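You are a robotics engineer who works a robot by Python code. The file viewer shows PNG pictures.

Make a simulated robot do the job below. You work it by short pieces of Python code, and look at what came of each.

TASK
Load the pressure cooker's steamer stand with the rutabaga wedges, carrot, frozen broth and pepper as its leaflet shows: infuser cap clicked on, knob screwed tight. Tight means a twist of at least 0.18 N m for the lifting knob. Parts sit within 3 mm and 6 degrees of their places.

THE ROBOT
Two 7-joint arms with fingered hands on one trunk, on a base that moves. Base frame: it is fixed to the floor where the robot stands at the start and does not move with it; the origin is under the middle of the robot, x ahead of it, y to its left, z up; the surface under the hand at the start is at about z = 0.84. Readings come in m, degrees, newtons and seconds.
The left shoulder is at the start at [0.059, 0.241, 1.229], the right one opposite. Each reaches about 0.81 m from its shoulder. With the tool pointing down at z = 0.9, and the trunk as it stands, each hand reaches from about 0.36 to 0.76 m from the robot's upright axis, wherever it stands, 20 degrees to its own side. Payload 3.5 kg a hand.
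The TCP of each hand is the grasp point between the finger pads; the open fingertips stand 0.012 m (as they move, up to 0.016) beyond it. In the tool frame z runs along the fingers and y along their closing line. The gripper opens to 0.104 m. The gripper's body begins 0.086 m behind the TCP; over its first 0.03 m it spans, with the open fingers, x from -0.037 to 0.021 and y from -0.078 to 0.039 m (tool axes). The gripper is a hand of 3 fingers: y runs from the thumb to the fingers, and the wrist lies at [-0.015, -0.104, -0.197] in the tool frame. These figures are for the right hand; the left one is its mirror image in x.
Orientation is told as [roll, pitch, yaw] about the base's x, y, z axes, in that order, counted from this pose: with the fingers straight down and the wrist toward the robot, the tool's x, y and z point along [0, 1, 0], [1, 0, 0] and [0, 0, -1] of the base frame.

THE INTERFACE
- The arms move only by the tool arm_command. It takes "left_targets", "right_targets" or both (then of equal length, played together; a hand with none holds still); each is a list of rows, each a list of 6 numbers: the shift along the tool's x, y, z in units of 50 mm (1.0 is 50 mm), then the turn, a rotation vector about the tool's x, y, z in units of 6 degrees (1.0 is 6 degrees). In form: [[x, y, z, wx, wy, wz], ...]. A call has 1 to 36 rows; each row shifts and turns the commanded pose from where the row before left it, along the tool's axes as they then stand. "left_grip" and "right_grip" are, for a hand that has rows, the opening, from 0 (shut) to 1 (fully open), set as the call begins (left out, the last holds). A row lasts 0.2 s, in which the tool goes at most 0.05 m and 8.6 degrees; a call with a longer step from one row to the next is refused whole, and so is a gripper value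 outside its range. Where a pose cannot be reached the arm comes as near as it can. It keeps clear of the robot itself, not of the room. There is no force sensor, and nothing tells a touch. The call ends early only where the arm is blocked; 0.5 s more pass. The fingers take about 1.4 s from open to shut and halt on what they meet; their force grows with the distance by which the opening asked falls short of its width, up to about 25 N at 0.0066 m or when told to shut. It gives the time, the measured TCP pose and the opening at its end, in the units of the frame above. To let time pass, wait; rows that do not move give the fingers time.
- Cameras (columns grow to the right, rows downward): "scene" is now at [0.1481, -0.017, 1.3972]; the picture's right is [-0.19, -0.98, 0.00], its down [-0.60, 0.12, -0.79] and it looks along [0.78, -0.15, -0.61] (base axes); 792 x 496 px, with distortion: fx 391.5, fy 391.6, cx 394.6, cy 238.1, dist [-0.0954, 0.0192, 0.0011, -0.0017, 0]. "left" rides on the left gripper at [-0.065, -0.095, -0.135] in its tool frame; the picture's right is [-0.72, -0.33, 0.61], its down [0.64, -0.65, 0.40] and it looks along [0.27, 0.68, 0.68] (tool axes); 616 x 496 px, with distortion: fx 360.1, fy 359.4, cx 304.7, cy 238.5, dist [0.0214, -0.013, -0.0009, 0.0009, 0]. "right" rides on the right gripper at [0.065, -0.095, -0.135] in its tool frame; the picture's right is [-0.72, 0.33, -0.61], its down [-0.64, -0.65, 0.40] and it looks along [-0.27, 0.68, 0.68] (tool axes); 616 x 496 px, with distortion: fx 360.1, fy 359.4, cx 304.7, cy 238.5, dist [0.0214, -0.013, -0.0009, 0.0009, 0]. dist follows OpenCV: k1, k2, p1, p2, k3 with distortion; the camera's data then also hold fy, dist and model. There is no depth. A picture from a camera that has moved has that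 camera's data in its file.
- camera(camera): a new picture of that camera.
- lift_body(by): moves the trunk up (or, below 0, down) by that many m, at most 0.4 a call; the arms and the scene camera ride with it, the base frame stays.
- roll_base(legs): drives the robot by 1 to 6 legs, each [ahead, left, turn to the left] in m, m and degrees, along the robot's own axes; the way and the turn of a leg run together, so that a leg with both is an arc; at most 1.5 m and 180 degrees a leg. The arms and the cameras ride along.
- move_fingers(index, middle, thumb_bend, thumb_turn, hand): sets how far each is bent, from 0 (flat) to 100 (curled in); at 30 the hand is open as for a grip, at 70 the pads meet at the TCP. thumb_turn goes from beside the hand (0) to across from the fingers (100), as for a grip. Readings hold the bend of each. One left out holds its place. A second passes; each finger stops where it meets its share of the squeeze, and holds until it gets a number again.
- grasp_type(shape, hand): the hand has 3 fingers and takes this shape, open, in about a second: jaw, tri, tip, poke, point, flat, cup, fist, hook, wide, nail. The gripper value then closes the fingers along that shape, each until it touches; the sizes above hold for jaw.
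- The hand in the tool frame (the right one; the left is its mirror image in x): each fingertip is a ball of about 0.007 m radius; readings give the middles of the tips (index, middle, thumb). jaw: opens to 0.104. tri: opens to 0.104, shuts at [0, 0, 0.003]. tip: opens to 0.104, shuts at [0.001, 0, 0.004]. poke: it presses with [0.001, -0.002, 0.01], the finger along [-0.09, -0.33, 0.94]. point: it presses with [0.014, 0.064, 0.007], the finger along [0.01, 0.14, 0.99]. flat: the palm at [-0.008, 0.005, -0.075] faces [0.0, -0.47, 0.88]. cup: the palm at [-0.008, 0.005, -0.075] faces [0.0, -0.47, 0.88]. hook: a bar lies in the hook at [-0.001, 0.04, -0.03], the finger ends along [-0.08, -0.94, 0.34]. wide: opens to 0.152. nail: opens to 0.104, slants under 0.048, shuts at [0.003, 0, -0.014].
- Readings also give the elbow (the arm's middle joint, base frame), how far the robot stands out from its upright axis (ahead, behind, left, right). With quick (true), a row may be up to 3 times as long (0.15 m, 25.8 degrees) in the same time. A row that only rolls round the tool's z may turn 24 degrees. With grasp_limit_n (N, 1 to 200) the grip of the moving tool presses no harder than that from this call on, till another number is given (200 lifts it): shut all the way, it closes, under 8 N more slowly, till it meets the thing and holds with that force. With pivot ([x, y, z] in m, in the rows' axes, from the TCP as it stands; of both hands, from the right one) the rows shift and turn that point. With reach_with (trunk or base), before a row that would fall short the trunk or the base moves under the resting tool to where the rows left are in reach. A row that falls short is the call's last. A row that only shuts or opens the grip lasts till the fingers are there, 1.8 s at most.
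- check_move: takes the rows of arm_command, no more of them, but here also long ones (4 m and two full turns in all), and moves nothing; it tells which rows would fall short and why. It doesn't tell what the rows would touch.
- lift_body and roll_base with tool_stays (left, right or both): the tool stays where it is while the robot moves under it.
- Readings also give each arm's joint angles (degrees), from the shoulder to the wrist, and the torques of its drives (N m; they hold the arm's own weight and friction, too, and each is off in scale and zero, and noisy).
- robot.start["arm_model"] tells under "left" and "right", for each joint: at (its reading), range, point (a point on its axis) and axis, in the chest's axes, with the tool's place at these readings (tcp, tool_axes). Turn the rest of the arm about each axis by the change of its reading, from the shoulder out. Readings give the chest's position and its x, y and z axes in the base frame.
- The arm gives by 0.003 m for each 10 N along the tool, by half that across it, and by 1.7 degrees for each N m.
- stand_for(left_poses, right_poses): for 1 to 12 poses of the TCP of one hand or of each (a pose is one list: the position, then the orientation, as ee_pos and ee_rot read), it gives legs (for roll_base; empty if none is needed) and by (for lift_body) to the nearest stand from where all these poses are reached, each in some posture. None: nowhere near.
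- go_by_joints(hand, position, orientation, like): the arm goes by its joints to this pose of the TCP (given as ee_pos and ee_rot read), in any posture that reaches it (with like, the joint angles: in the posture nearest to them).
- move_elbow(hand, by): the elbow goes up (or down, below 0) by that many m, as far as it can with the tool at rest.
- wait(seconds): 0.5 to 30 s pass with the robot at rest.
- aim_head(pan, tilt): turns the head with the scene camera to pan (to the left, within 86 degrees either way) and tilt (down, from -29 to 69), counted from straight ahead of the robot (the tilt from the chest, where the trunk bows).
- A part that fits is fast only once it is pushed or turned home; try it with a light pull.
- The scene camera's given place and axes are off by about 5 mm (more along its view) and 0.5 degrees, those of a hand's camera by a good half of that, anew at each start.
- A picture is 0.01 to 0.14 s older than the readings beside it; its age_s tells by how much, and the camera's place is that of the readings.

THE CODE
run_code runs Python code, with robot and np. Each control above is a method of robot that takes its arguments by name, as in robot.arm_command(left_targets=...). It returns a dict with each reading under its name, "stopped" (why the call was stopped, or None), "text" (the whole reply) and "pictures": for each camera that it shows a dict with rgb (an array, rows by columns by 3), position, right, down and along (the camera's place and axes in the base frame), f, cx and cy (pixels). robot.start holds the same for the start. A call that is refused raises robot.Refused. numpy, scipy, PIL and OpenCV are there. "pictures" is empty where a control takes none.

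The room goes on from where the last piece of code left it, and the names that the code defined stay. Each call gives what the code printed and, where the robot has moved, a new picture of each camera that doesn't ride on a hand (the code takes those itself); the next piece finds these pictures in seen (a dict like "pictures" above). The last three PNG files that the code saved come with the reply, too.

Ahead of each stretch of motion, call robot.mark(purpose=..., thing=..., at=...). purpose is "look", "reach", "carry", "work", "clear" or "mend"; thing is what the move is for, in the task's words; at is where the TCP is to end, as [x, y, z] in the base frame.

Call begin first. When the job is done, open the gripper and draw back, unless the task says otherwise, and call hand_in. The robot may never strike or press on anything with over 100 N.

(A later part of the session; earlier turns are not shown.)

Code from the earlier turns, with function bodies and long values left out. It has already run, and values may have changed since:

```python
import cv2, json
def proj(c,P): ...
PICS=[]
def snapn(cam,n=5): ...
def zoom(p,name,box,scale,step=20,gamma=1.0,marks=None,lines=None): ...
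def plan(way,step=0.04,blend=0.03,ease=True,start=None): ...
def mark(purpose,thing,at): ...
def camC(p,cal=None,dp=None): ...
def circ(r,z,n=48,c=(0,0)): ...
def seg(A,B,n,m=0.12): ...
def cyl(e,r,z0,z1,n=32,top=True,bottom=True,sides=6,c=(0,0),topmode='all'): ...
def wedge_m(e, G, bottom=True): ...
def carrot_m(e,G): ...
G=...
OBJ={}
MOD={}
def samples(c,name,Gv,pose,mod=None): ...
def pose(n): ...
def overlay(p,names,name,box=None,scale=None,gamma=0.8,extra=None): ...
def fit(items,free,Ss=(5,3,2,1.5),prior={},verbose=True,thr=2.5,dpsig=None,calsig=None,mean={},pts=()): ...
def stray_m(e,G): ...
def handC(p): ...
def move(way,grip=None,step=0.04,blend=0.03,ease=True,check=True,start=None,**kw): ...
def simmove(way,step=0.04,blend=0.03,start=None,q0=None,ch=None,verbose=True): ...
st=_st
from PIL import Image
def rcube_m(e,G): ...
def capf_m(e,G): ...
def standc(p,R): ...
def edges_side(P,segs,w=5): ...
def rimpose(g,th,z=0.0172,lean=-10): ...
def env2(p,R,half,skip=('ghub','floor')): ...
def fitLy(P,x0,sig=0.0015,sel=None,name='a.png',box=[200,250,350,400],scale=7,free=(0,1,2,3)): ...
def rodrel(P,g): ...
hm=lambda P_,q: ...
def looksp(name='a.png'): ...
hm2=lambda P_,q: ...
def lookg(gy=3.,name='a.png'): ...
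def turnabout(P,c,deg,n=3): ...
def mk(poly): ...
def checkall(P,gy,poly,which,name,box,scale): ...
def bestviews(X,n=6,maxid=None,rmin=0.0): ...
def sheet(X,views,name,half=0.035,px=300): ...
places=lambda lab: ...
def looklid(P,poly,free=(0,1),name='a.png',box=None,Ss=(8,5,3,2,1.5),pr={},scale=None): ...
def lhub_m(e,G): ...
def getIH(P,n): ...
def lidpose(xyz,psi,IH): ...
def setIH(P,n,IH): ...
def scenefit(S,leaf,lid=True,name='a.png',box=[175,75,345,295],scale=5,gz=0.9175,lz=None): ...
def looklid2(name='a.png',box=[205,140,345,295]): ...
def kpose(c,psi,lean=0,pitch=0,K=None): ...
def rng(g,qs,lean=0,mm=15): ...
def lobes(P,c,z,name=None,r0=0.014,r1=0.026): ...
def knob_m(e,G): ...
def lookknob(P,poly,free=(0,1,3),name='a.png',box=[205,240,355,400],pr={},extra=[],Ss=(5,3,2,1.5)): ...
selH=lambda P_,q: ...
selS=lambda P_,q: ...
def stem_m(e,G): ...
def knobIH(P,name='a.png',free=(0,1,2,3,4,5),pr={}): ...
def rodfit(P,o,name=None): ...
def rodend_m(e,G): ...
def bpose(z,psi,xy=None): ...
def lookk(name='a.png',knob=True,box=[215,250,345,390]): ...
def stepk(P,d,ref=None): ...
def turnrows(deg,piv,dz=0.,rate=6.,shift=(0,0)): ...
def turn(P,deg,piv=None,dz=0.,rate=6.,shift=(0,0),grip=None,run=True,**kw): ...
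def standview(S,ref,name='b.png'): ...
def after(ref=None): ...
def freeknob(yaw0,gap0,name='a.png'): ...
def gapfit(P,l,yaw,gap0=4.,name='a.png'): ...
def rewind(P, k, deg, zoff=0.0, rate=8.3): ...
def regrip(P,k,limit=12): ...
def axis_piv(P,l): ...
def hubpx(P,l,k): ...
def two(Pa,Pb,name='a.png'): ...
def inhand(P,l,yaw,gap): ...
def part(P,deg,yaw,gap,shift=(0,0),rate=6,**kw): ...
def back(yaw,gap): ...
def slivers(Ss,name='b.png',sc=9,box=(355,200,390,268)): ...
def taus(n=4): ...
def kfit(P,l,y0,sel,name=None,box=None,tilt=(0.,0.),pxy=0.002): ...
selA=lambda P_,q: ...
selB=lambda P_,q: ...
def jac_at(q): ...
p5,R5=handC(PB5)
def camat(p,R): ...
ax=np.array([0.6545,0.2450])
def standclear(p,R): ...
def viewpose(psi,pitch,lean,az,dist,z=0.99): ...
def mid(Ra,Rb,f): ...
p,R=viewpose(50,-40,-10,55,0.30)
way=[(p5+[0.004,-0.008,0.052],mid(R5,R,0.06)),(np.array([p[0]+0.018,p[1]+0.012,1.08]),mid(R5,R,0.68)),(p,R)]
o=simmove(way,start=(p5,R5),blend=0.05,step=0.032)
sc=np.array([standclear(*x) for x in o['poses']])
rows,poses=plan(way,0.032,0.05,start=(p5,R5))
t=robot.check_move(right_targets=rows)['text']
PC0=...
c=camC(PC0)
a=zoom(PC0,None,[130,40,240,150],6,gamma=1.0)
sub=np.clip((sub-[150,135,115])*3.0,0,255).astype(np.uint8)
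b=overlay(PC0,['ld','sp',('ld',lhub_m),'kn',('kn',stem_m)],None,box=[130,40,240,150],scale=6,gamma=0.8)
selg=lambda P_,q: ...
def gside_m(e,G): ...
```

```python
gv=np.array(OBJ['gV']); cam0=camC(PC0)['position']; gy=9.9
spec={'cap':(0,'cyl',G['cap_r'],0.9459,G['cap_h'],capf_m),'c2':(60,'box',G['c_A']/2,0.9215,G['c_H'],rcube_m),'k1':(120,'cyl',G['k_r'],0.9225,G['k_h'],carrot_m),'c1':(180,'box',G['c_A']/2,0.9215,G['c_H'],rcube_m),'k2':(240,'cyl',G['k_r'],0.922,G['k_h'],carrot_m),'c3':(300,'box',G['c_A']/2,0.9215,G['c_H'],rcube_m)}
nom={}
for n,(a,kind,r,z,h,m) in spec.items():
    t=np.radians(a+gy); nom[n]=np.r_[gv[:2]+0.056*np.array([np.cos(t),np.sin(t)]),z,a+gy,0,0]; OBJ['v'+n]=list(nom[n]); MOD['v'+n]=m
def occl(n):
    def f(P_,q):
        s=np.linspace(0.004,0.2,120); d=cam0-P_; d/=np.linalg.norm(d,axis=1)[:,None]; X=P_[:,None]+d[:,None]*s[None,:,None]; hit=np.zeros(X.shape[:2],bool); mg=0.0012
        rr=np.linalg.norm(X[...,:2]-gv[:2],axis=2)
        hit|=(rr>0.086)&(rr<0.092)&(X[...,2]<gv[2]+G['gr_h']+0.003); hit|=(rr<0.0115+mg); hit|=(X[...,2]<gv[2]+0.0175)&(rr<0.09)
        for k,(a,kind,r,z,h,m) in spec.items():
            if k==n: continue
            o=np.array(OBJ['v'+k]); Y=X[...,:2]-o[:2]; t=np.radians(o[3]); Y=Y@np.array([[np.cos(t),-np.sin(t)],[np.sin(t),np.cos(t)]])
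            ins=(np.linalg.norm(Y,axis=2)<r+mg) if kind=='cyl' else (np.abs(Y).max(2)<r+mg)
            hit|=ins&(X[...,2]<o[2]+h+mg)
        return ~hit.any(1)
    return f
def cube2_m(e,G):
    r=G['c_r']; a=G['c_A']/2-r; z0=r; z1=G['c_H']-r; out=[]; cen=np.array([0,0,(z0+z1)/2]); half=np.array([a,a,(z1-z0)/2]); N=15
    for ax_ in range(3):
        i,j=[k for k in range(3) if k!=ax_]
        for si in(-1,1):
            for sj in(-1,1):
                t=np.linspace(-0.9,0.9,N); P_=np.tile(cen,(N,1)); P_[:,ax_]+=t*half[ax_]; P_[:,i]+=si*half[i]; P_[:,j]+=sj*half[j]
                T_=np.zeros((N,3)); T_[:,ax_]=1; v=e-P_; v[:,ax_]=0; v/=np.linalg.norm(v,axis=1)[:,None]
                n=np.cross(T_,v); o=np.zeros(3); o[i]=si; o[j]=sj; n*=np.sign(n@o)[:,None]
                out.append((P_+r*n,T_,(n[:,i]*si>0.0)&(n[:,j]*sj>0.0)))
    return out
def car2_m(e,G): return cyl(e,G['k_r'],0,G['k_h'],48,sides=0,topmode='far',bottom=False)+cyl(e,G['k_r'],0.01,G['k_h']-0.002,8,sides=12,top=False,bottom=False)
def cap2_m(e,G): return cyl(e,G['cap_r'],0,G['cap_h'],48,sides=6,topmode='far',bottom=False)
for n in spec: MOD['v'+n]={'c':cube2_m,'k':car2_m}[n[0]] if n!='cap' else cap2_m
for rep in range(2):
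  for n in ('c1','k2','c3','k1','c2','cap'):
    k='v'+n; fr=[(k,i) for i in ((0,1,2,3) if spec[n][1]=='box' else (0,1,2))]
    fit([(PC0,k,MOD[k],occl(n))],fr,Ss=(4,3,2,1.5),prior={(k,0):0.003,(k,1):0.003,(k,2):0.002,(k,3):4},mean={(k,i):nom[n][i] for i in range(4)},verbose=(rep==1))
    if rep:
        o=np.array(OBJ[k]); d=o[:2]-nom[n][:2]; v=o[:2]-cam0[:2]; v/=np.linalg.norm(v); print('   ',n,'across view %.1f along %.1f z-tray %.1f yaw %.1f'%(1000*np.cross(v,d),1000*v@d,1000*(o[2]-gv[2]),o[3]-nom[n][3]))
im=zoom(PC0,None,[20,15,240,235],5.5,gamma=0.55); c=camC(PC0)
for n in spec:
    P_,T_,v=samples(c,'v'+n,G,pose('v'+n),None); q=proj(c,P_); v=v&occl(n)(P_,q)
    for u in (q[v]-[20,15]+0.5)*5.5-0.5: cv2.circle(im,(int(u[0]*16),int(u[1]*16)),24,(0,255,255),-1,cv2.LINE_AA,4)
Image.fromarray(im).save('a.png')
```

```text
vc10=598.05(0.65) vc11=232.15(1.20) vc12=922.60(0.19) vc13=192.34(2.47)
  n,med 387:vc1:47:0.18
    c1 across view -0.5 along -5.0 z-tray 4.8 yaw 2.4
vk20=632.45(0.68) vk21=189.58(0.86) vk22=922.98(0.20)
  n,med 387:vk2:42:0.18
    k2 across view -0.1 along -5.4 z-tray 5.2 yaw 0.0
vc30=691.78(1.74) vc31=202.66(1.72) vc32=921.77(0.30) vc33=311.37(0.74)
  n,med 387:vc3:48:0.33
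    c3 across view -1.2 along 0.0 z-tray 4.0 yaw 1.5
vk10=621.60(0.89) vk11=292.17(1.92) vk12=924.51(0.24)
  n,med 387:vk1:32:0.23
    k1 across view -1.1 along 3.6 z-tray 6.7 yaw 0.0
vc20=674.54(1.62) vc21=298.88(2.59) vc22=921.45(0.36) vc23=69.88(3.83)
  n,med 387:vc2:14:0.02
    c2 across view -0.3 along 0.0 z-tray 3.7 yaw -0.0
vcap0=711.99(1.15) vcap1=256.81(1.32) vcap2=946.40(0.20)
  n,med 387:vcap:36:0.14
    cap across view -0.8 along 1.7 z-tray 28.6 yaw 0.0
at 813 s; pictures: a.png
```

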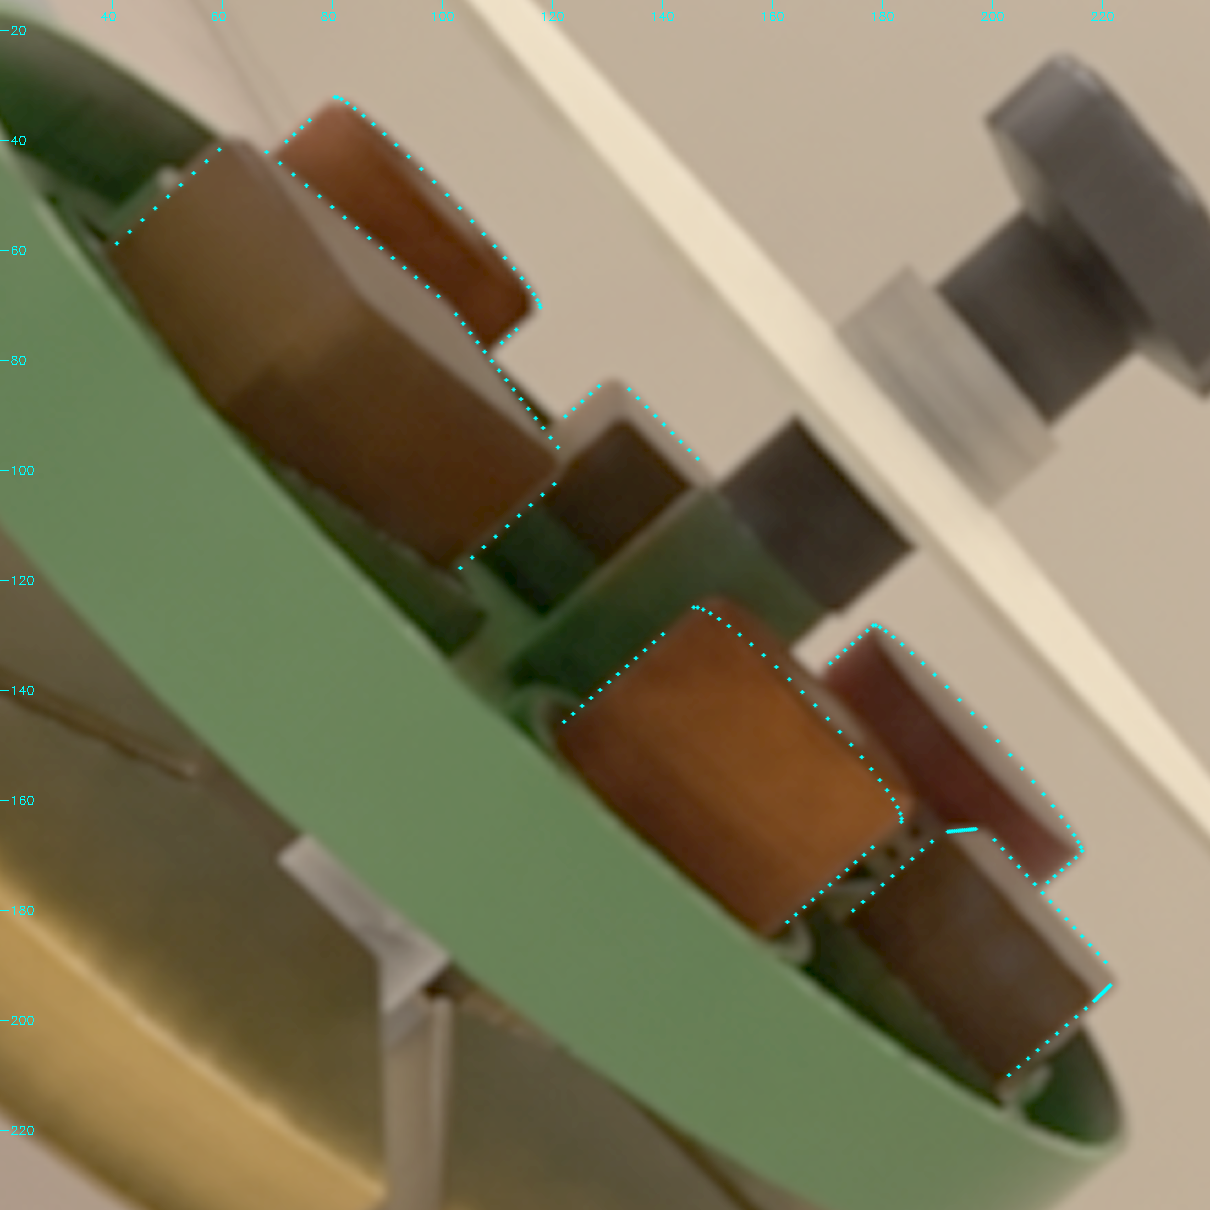

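```python
sh=gv[:2]-np.array(OBJ['green'][:2]); print('shift of stand in this view',sh*1000)
for n in 'ABCDEF':
    OBJ['v'+n]=list(np.array(OBJ[n],float)+np.r_[sh,0,0,0,0]); MOD['v'+n]=wedge_m
    o=np.array(OBJ[n]); d=o[:2]-np.array(OBJ['tray'][:2]); print(n,'r %.1f ang %.1f yaw %.1f'%(np.linalg.norm(d)*1000,np.degrees(np.arctan2(d[1],d[0])),o[3]))
OBJ['vt']=[*(np.array(OBJ['tray'][:2])+sh),0.8588,128.8,0,0]; MOD['vt']=stray_m
overlay(PC0,['vB','vD','vE','vC'],'a.png',box=[0,90,210,320],scale=5.5,gamma=0.6)
zoom(PC0,'b.png',[0,90,210,320],5.5,gamma=0.55)
SC1=snapn('scene',8); zoom(SC1,'c.png',[60,130,520,420],2.6,step=50,gamma=0.9)
```

```text
shift of stand in this view [0.0265 1.66  ]
A r 57.1 ang 101.9 yaw 102.1
B r 56.4 ang 161.6 yaw 159.1
C r 55.6 ang -18.8 yaw -18.9
D r 56.5 ang -139.8 yaw -138.2
E r 57.2 ang -78.1 yaw -79.4
F r 56.7 ang 41.7 yaw 40.5
at 817 s; pictures: a.png, b.png, c.png
```

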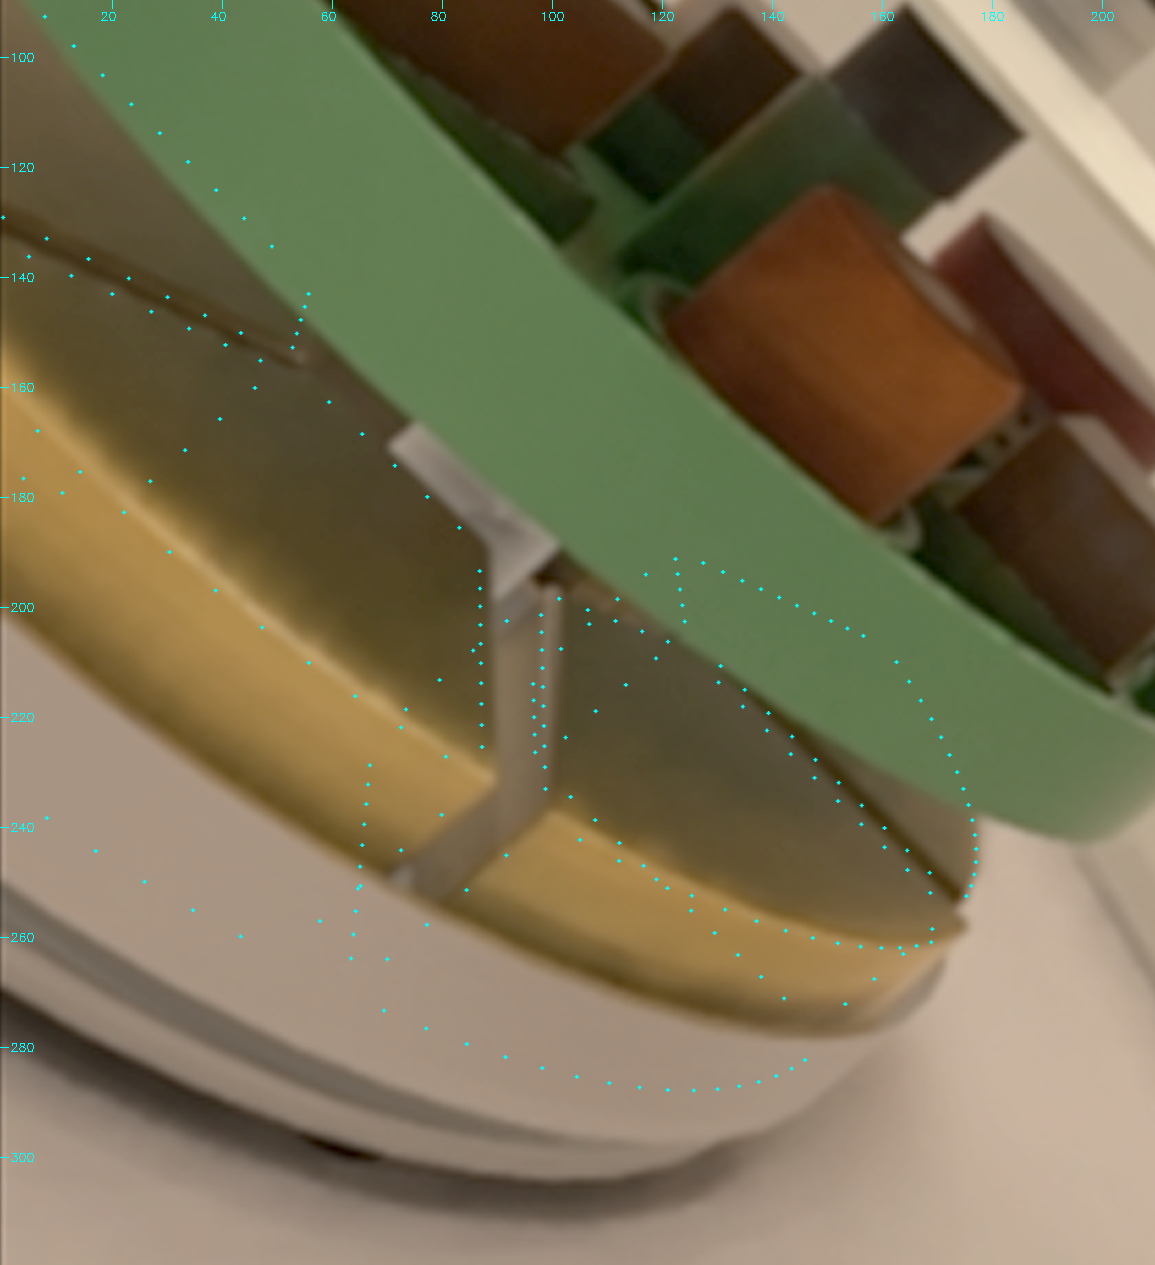

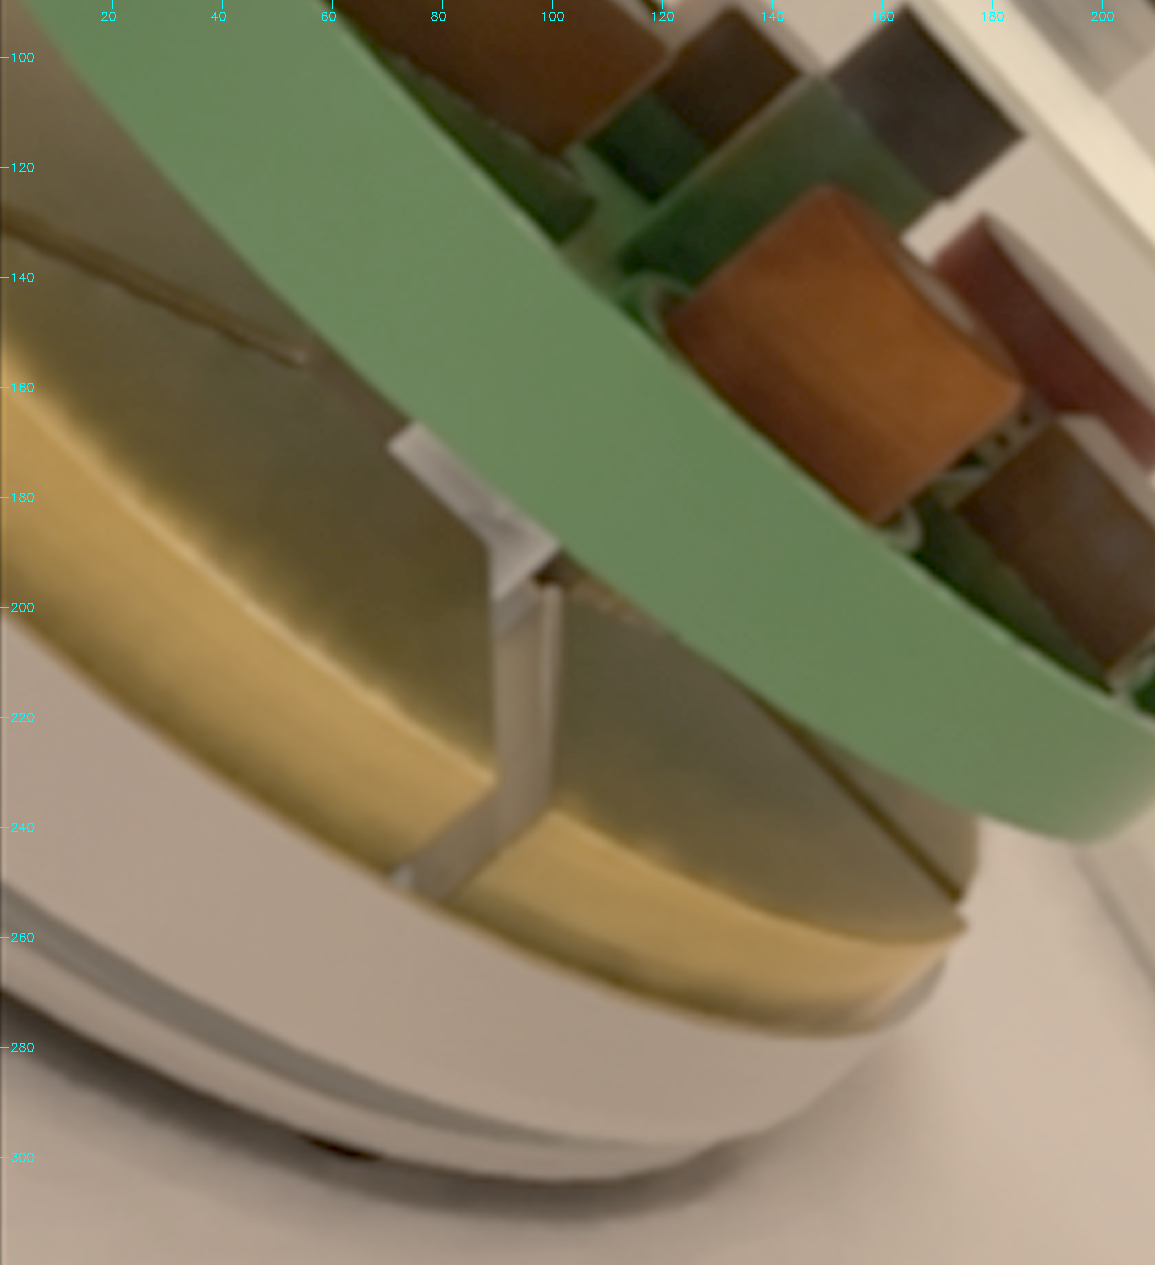

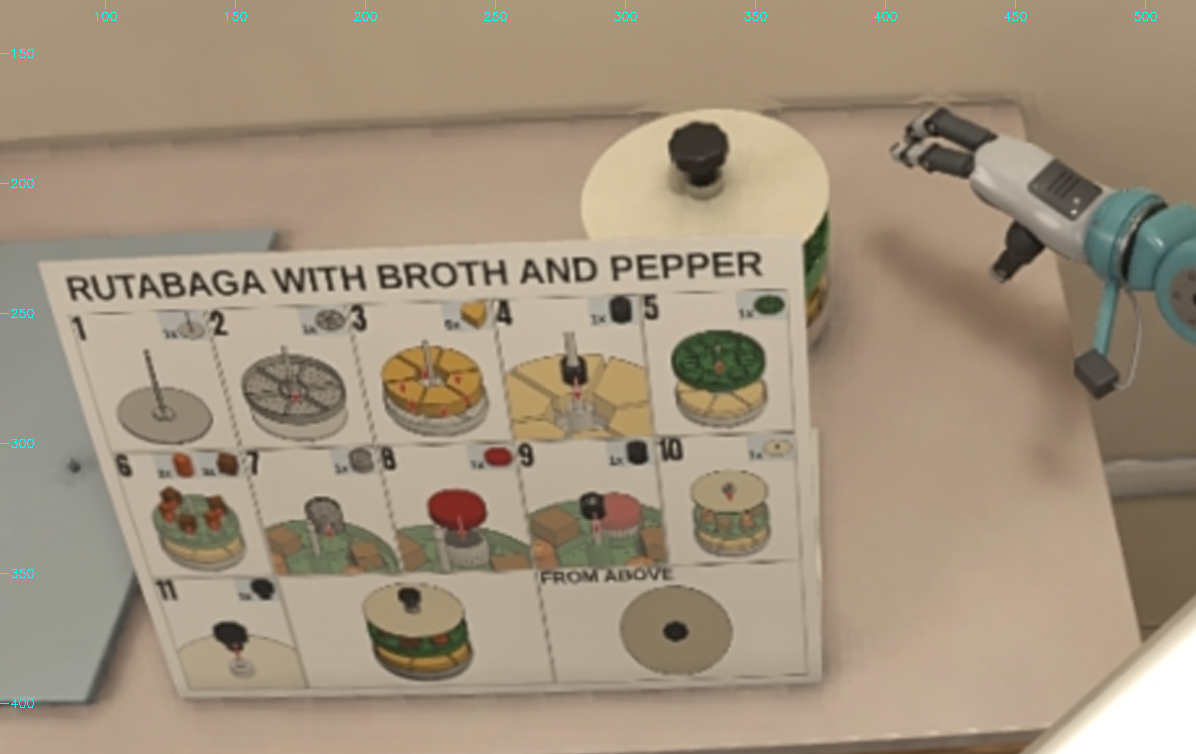

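```python
def wtop_m(e,G):
    L,wi,wo,h,Ra=G['w_L'],G['w_wi'],G['w_wo'],G['w_h'],G['w_R']; a=np.arcsin(wo/Ra); cx=L/2-Ra; xo=cx+Ra*np.cos(a); C=np.array([[-L/2,-wi,h],[xo,-wo,h],[xo,wo,h],[-L/2,wi,h]]); out=[]
    for A,B,n in ((C[0],C[1],14),(C[2],C[3],14),(C[3],C[0],6)):
        P_,T_=seg(A,B,n); nn=np.cross(B-A,[0,0,1.]); nn/=np.linalg.norm(nn); d=e-P_; out.append((P_,T_,(d@nn)/np.linalg.norm(d,axis=1)<0.12))
    t=np.linspace(-a,a,20)*0.9; P_=np.c_[cx+Ra*np.cos(t),Ra*np.sin(t),0*t+h]; out.append((P_,np.c_[-np.sin(t),np.cos(t),0*t],np.ones(20,bool)))
    for A in (C[1],C[2]):
        P_,T_=seg(A-[0,0,0.011],A-[0,0,0.002],5); out.append((P_,T_,np.full(5,np.linalg.norm(e-A)<0.27)))
    return out
def under(P_,q):
    s=np.linspace(0.003,0.2,100); d=cam0-P_; d/=np.linalg.norm(d,axis=1)[:,None]; X=P_[:,None]+d[:,None]*s[None,:,None]
    return ~((np.linalg.norm(X[...,:2]-gv[:2],axis=2)<0.0915)&(X[...,2]>gv[2]-0.001)&(X[...,2]<0.94)).any(1)
c0=np.array(OBJ['vt'][:2]); print('tray centre',c0,'green',gv[:2]); c0=gv[:2]
for n,a in (('D',-141.2),('E',-81.2),('C',-21.2),('B',158.8)):
    k='v'+n; t=np.radians(a); u=np.array([np.cos(t),np.sin(t)]); OBJ[k]=[*(np.array(OBJ[n][:2])+sh),0.8632,OBJ[n][3],0,0]; MOD[k]=wtop_m
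    fit([(PC0,k,wtop_m,under)],[(k,0),(k,1),(k,2),(k,3)],Ss=(3,2,1.5),prior={(k,0):0.0015,(k,1):0.0015,(k,2):0.0005,(k,3):2},thr=1.5)
    o=np.array(OBJ[k]); d=o[:2]-c0; print('  ',n,'radial %.1f sideways %.1f yaw %.1f'%(1000*d@u,1000*np.cross(u,d),o[3]-a))
c=camC(PC0); t=np.radians(248.8); dv=np.array([[*(c0+r*np.array([np.cos(t),np.sin(t)])),0.8588+z] for r,z in((0.087,0.0165),(0.07,0.0165),(0.05,0.0165))])
overlay(PC0,['vB','vD','vE','vC'],'a.png',box=[0,90,210,320],scale=5.5,gamma=0.6,extra=dv)
```

```text
tray centre [0.6552 0.2468] green [0.655  0.2465]
vD0=612.85(0.51) vD1=210.48(0.66) vD2=862.81(0.32) vD3=-137.30(0.45)
  n,med 387:vD:47:0.40
   D radial 55.4 sideways 1.6 yaw 3.9
vE0=667.93(0.69) vE1=190.77(0.59) vE2=863.11(0.34) vE3=-80.85(0.28)
  n,med 387:vE:40:0.10
   E radial 57.0 sideways 4.2 yaw 0.4
vC0=707.28(0.95) vC1=229.23(1.18) vC2=863.14(0.44) vC3=-19.27(1.63)
  n,med 387:vC:7:0.05
   C radial 54.9 sideways 2.8 yaw 1.9
vB0=601.54(1.09) vB1=264.60(1.45) vB2=863.19(0.50) vB3=159.00(1.97)
  n,med 387:vB:1:0.20
   B radial 56.4 sideways 2.4 yaw 0.2
at 817 s; pictures: a.png
```

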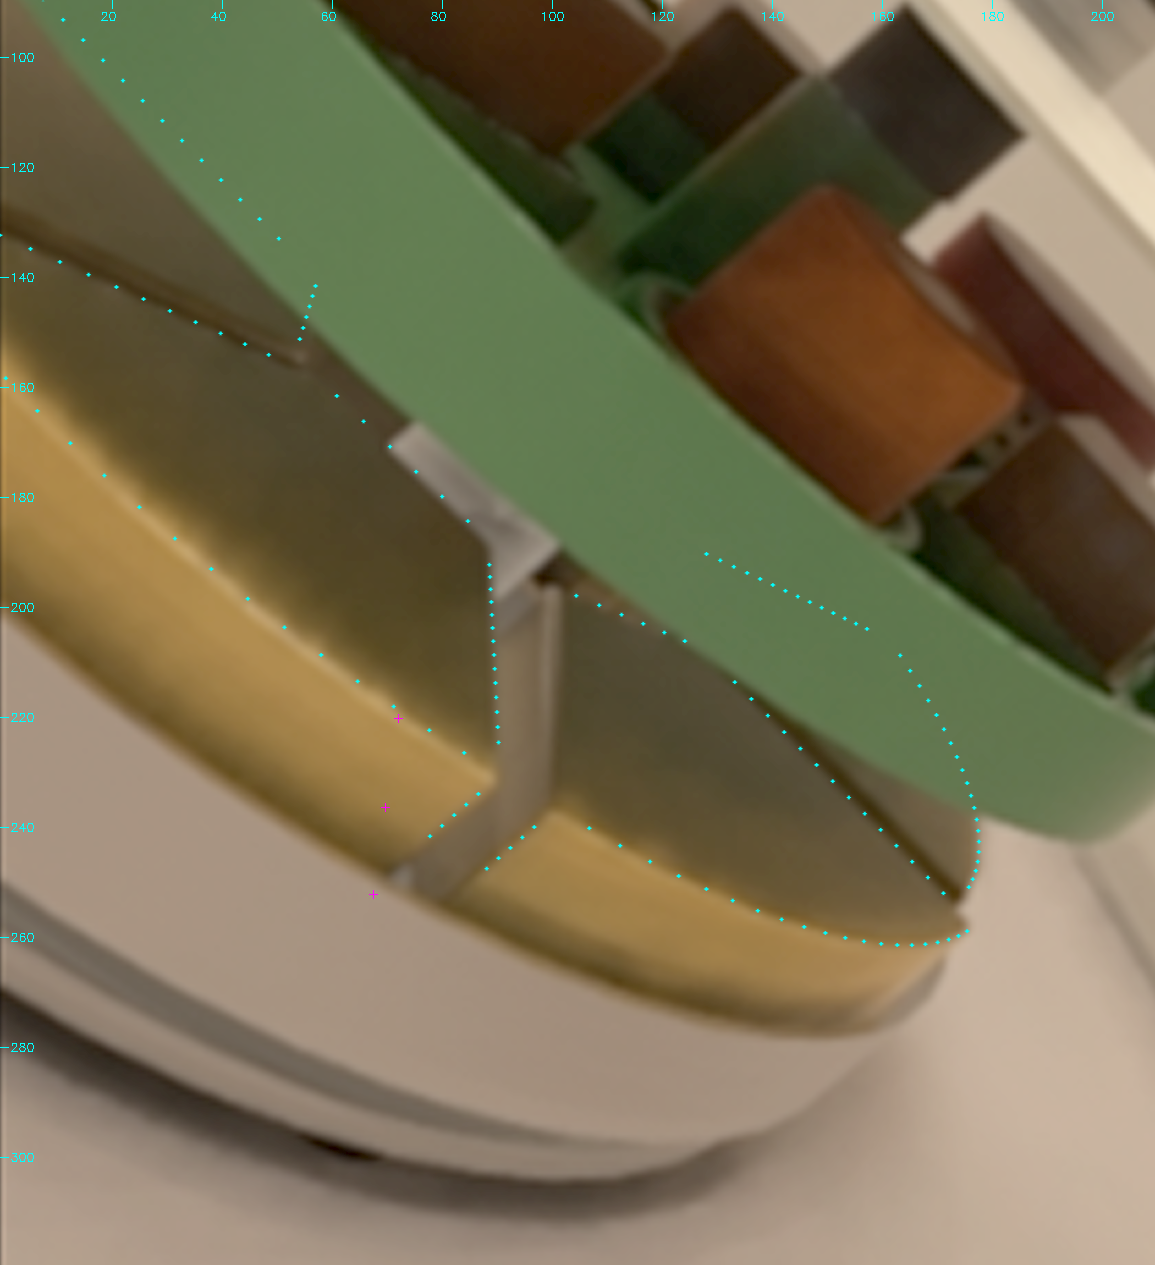

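```python
PC1=snapn('right',16)
def sside_m(e,G):
    R_=G['s_R']; P_,T_,N_=circ(R_,G['s_h'],128); f=((e-P_)*N_).sum(1)/np.linalg.norm(e-P_,axis=1); P2,T2,_=circ(R_,0,128)
    P3,T3,_=circ(R_-G['s_t'],G['s_h'],128)
    return [(P3,T3,f>0.3),(P2,T2,f>0.15)]+cyl(e,R_,0.002,G['s_h']-0.002,8,sides=6,top=False,bottom=False)
MOD['sV']=sside_m; OBJ['sV']=[*gv[:2],0.8590,10.,0,0]
fit([(PC1,'sV',sside_m,None)],[('sV',i) for i in(0,1,2)],Ss=(3,2,1.5),prior={('sV',0):0.001,('sV',1):0.001,('sV',2):0.002},thr=1.5)
overlay(PC1,['sV'],'a.png',box=[0,170,200,320],scale=6,gamma=0.6)
im=zoom(PC1,None,[55,180,115,265],14,step=10,gamma=0.8); g=im.astype(float); g=np.clip((g-60)*1.9,0,255).astype(np.uint8); Image.fromarray(g).save('b.png')
```

```text
sV0=654.92(0.72) sV1=245.44(0.60) sV2=859.20(0.48)
  n,med 390:sV:49:0.57
at 823 s; pictures: a.png, b.png
```

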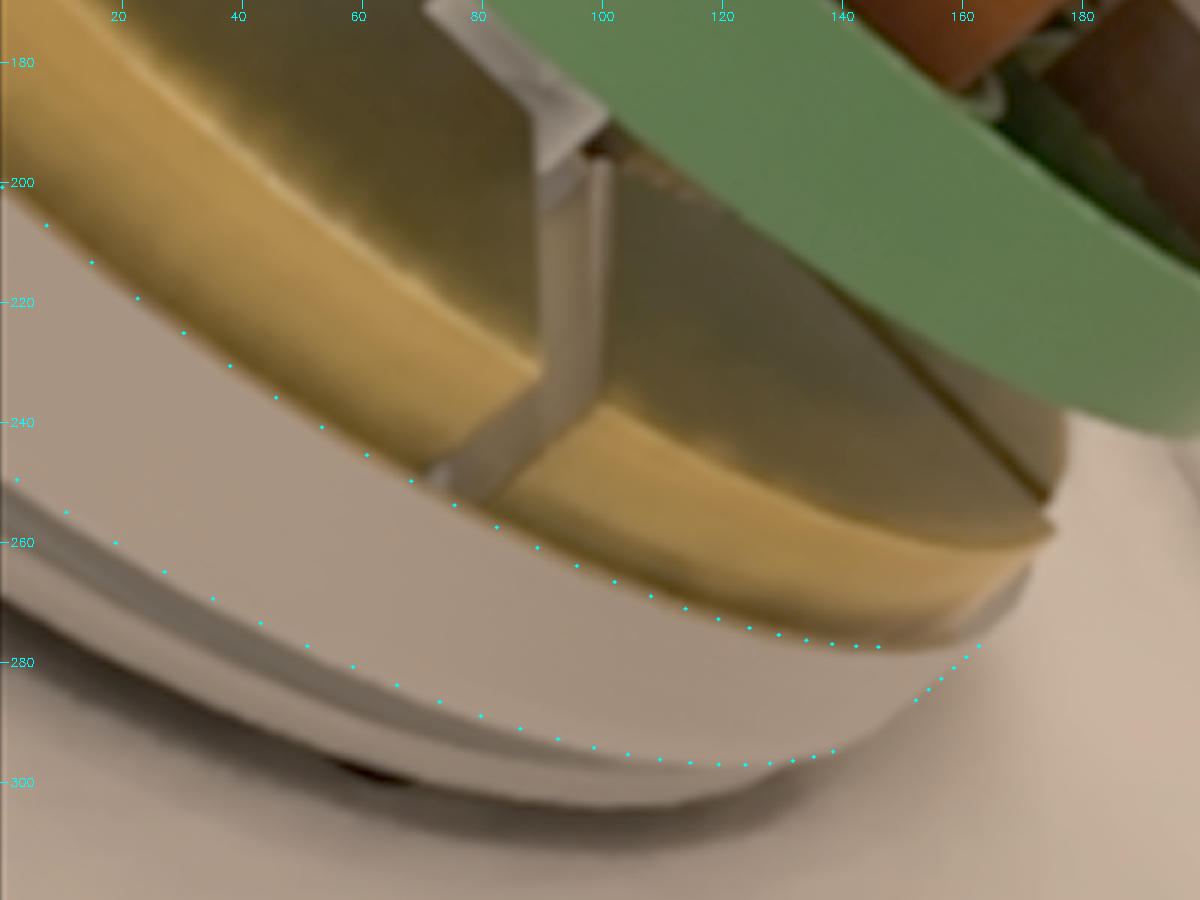

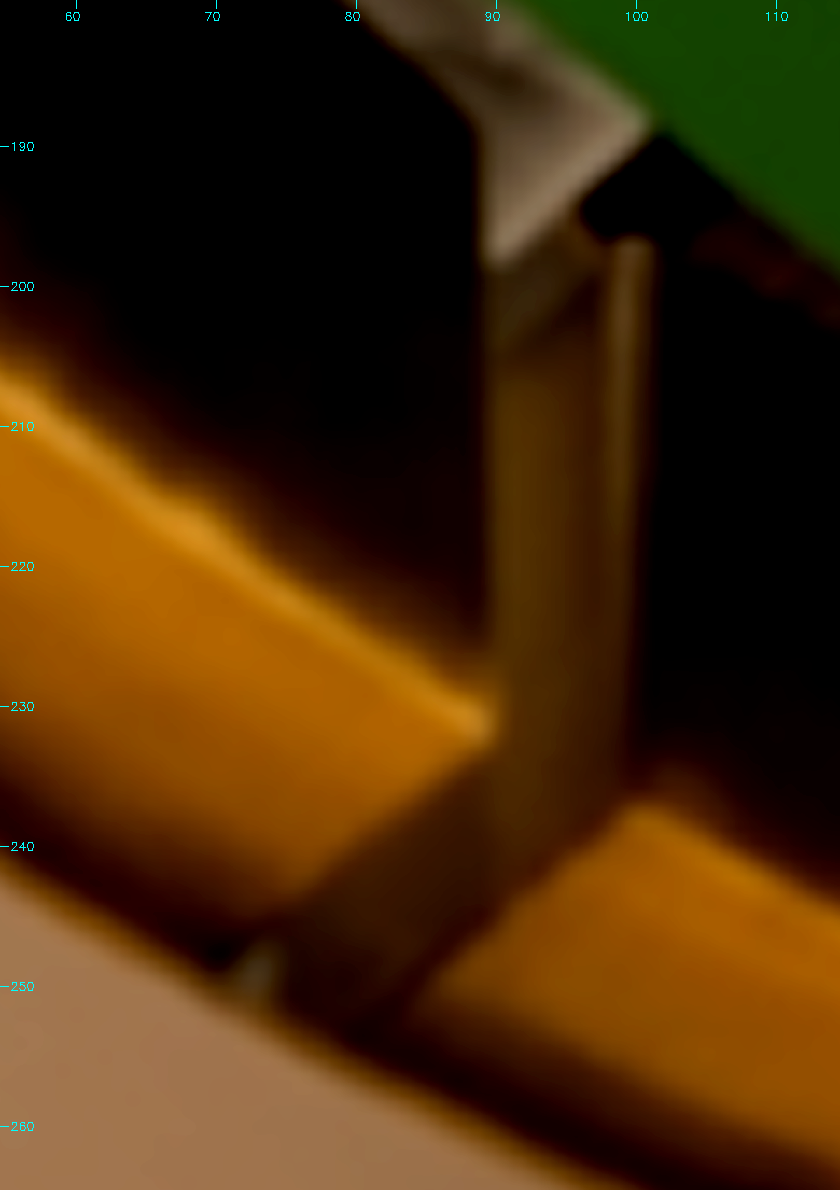

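```python
from scipy.optimize import least_squares
c=camC(PC1); sv=np.array(OBJ['sV'])
def hit(uv,z):
    s=least_squares(lambda x:proj(c,np.array([[x[0],x[1],z]]))[0]-uv,[0.62,0.17],x_scale=1e-3); return s.x
for cen in (sv[:2],gv[:2]):
    for dh in (0.0155,0.0186):
        x=hit(np.array([72.8,249.5]),sv[2]+dh)-cen; print('centre',cen,'divider h',dh,'r %.1f angle %.2f'%(np.linalg.norm(x)*1000,np.degrees(np.arctan2(x[1],x[0]))%360))
    for n in 'DE':
        o=np.array(OBJ['v'+n]); d=o[:2]-cen; print('   ',n,'r %.1f angle %.2f yaw %.1f'%(np.linalg.norm(d)*1000,np.degrees(np.arctan2(d[1],d[0]))%360,o[3]%360))
print([ (k,np.round(np.array(OBJ[k],float),4)) for k in ('tray','us','u')])
import re
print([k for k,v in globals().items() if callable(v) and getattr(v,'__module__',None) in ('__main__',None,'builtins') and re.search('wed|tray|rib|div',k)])
```

```text
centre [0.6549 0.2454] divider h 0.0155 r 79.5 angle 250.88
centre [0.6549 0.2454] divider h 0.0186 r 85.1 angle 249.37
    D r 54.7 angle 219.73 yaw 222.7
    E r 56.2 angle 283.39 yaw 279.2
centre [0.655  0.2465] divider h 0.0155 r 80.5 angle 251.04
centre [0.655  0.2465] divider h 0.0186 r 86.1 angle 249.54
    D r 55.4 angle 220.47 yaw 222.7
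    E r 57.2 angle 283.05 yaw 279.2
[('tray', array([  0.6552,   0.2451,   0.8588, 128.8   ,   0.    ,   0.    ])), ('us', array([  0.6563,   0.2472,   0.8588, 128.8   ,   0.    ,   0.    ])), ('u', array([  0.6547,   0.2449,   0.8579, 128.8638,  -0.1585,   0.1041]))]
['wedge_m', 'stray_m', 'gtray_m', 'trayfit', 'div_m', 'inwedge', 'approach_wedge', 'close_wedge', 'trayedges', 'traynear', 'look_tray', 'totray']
at 823 s; pictures: none, as the robot has not moved
```

```python
L=[]
for i,p in enumerate(PICS):
    if p.get('cam')=='right' and p.get('st'):
        try: h,R=handC(p)
        except Exception as e: continue
        if np.linalg.norm(h[:2]-ax)<0.2 and 100<p['st']['time']<330: L.append((i,round(p['st']['time']),h.round(3).tolist()))
print(len(PICS)); 
for x in L: print(x)
```

```text
391
(47, 106, [0.723, 0.235, 0.934])
(48, 107, [0.723, 0.234, 0.909])
(49, 108, [0.721, 0.232, 0.894])
(50, 113, [0.703, 0.3, 0.896])
(51, 113, [0.703, 0.3, 0.896])
(52, 114, [0.703, 0.3, 0.896])
(56, 138, [0.722, 0.224, 0.938])
(57, 139, [0.724, 0.223, 0.911])
(58, 140, [0.724, 0.225, 0.895])
(59, 144, [0.71, 0.297, 0.896])
(60, 144, [0.71, 0.297, 0.896])
(61, 146, [0.711, 0.295, 0.894])
(69, 172, [0.739, 0.258, 1.179])
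(70, 174, [0.724, 0.227, 0.935])
(71, 175, [0.72, 0.223, 0.912])
(72, 176, [0.72, 0.224, 0.897])
(73, 178, [0.721, 0.222, 0.899])
(75, 181, [0.711, 0.296, 0.913])
(76, 183, [0.709, 0.296, 0.9])
(77, 184, [0.709, 0.296, 0.9])
(86, 211, [0.588, 0.237, 1.182])
(87, 213, [0.599, 0.199, 0.929])
(88, 214, [0.603, 0.201, 0.909])
(89, 215, [0.605, 0.203, 0.89])
(90, 216, [0.606, 0.201, 0.89])
(91, 218, [0.606, 0.201, 0.89])
(92, 219, [0.607, 0.201, 0.89])
(93, 220, [0.599, 0.199, 0.941])
(99, 241, [0.633, 0.203, 1.182])
(100, 243, [0.665, 0.189, 0.934])
(101, 244, [0.666, 0.192, 0.909])
(102, 246, [0.666, 0.192, 0.894])
(103, 247, [0.665, 0.193, 0.895])
(104, 248, [0.666, 0.194, 0.893])
(105, 250, [0.575, 0.274, 0.913])
(106, 251, [0.581, 0.272, 0.901])
(107, 252, [0.58, 0.273, 0.902])
(108, 256, [0.565, 0.349, 1.179])
(113, 276, [0.657, 0.244, 1.069])
(114, 277, [0.656, 0.244, 1.031])
(116, 279, [0.656, 0.245, 1.016])
(117, 280, [0.654, 0.243, 0.916])
(118, 282, [0.654, 0.243, 0.916])
(123, 302, [0.647, 0.237, 1.152])
(124, 304, [0.655, 0.242, 1.058])
(126, 305, [0.656, 0.244, 1.038])
(127, 307, [0.657, 0.244, 0.999])
(128, 309, [0.66, 0.244, 0.955])
(129, 310, [0.657, 0.244, 0.957])
at 823 s; pictures: none, as the robot has not moved
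```

```python
ims=[]
for i in (104,108,113,117):
    ims.append(zoom(PICS[i],None,[0,0,616,496],1.05,step=100,gamma=0.7))
Image.fromarray(np.vstack([np.hstack(ims[:2]),np.hstack(ims[2:])])).save('a.png')
print(G['d_a']*1000)
```

```text
2.2503650730144797
at 823 s; pictures: a.png
```

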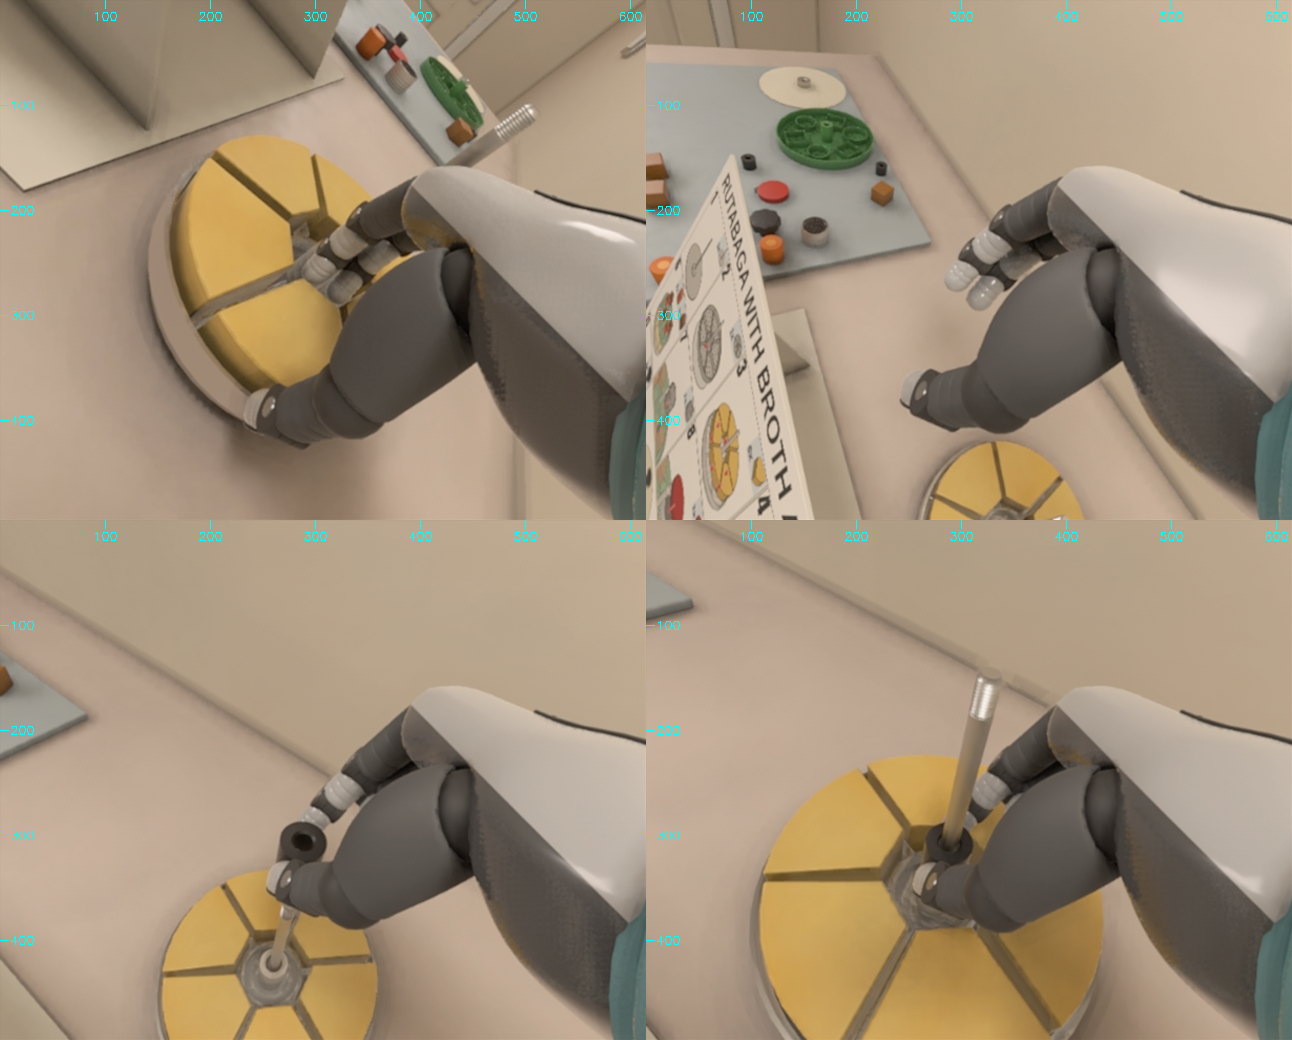

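```python
p,R=handC(PC1); tips=np.array([p+R@np.array(t) for t in st['right_fingertips']]); print('tips to rim now',(np.linalg.norm(tips[:,:2]-gv[:2],axis=1)-0.097).round(3))
goal=p+[-0.03,-0.07,0.07]; way=[(goal,R)]
o=simmove(way,start=(p,R),step=0.03); rows,poses=plan(way,0.03,0.03,start=(p,R)); t=robot.check_move(right_targets=rows)['text']; print(t[:200])
if t.startswith('every row') and o['leaf']>0.04 and o['m']>=6:
    mark('clear','steamer stand',goal); move(way,step=0.03,start=(p,R))
    PC2=snapn('right',4); zoom(PC2,'a.png',[0,0,616,496],2,step=0,gamma=0.7); print(st['right_finger_gap'],st['left_finger_gap'])
```

```text
tips to rim now [0.05  0.063 0.125]
sim q [  69.   91. -123.  103.  -86.  -43.  160.] err 0.0000 margin 12 (j7) leaf 0.152 wall 0.217 q2max 90 dq 5 elb [ 0.36 -0.27  1.34]
every row is in reach
right fingertips at the last pose, as now bent (base frame): [[0.615, -0.197, 1.058], [0.622, -0.212, 1.059], [0.538, -0.246, 0.983]]
rows 5 err mm [-1.  -2.5 -0. ] (reading [-0.8 -2.7 -2.2] ) deg [0.06 0.04 0.06] gap 0.0963 elbow [ 0.36  -0.269  1.337] q [67.6, 90.9, -121.1, 102.8, -87.0, -42.5, 160.4]
0.0963 0.1036
at 828 s; pictures: scene, a.png
```

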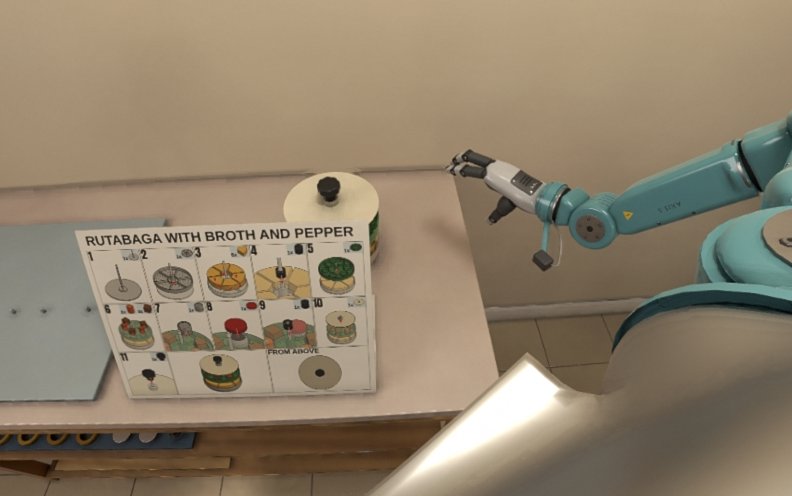

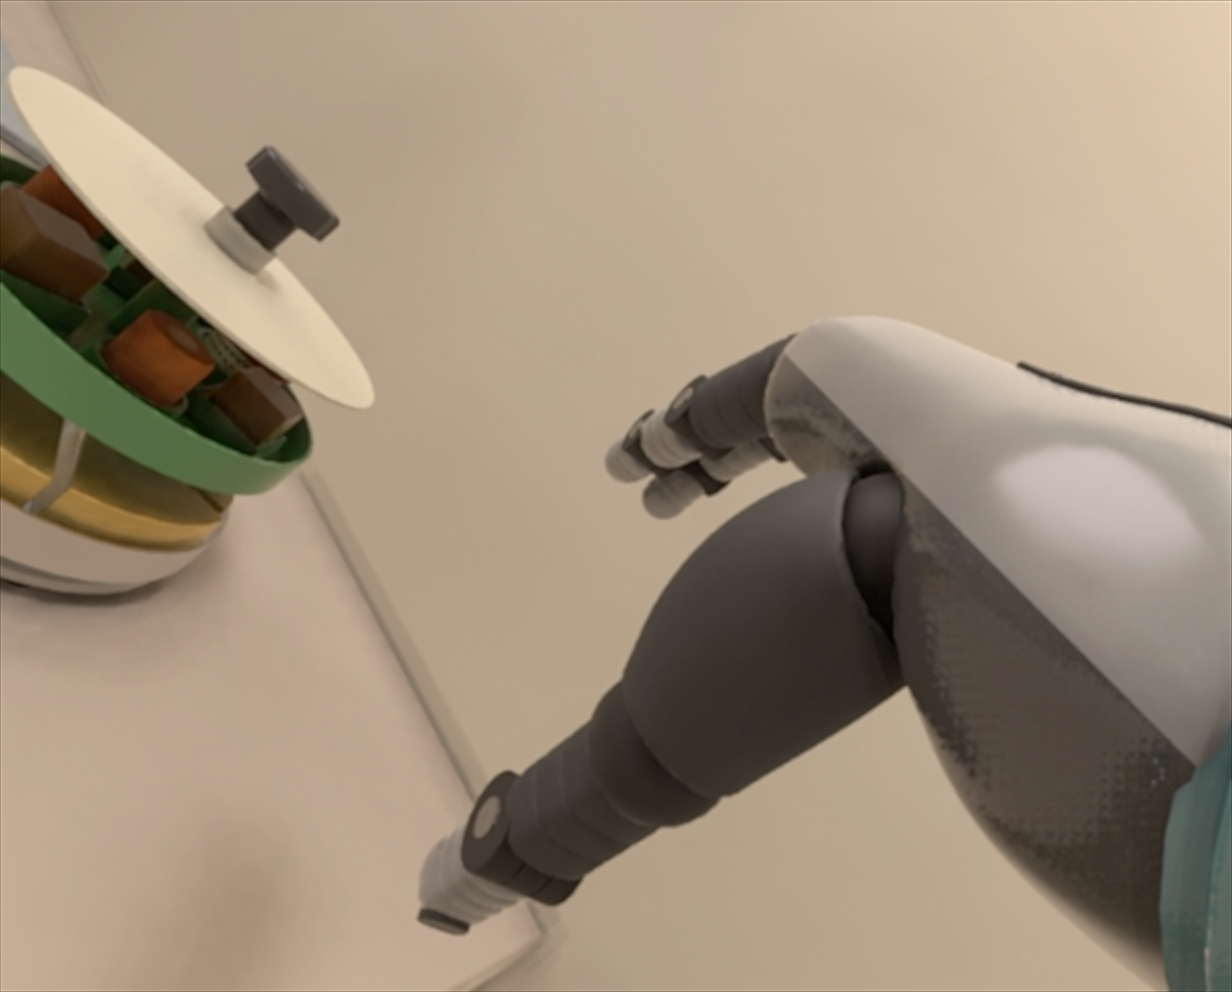

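Request:
hand_in()

```text
Handed in.
```

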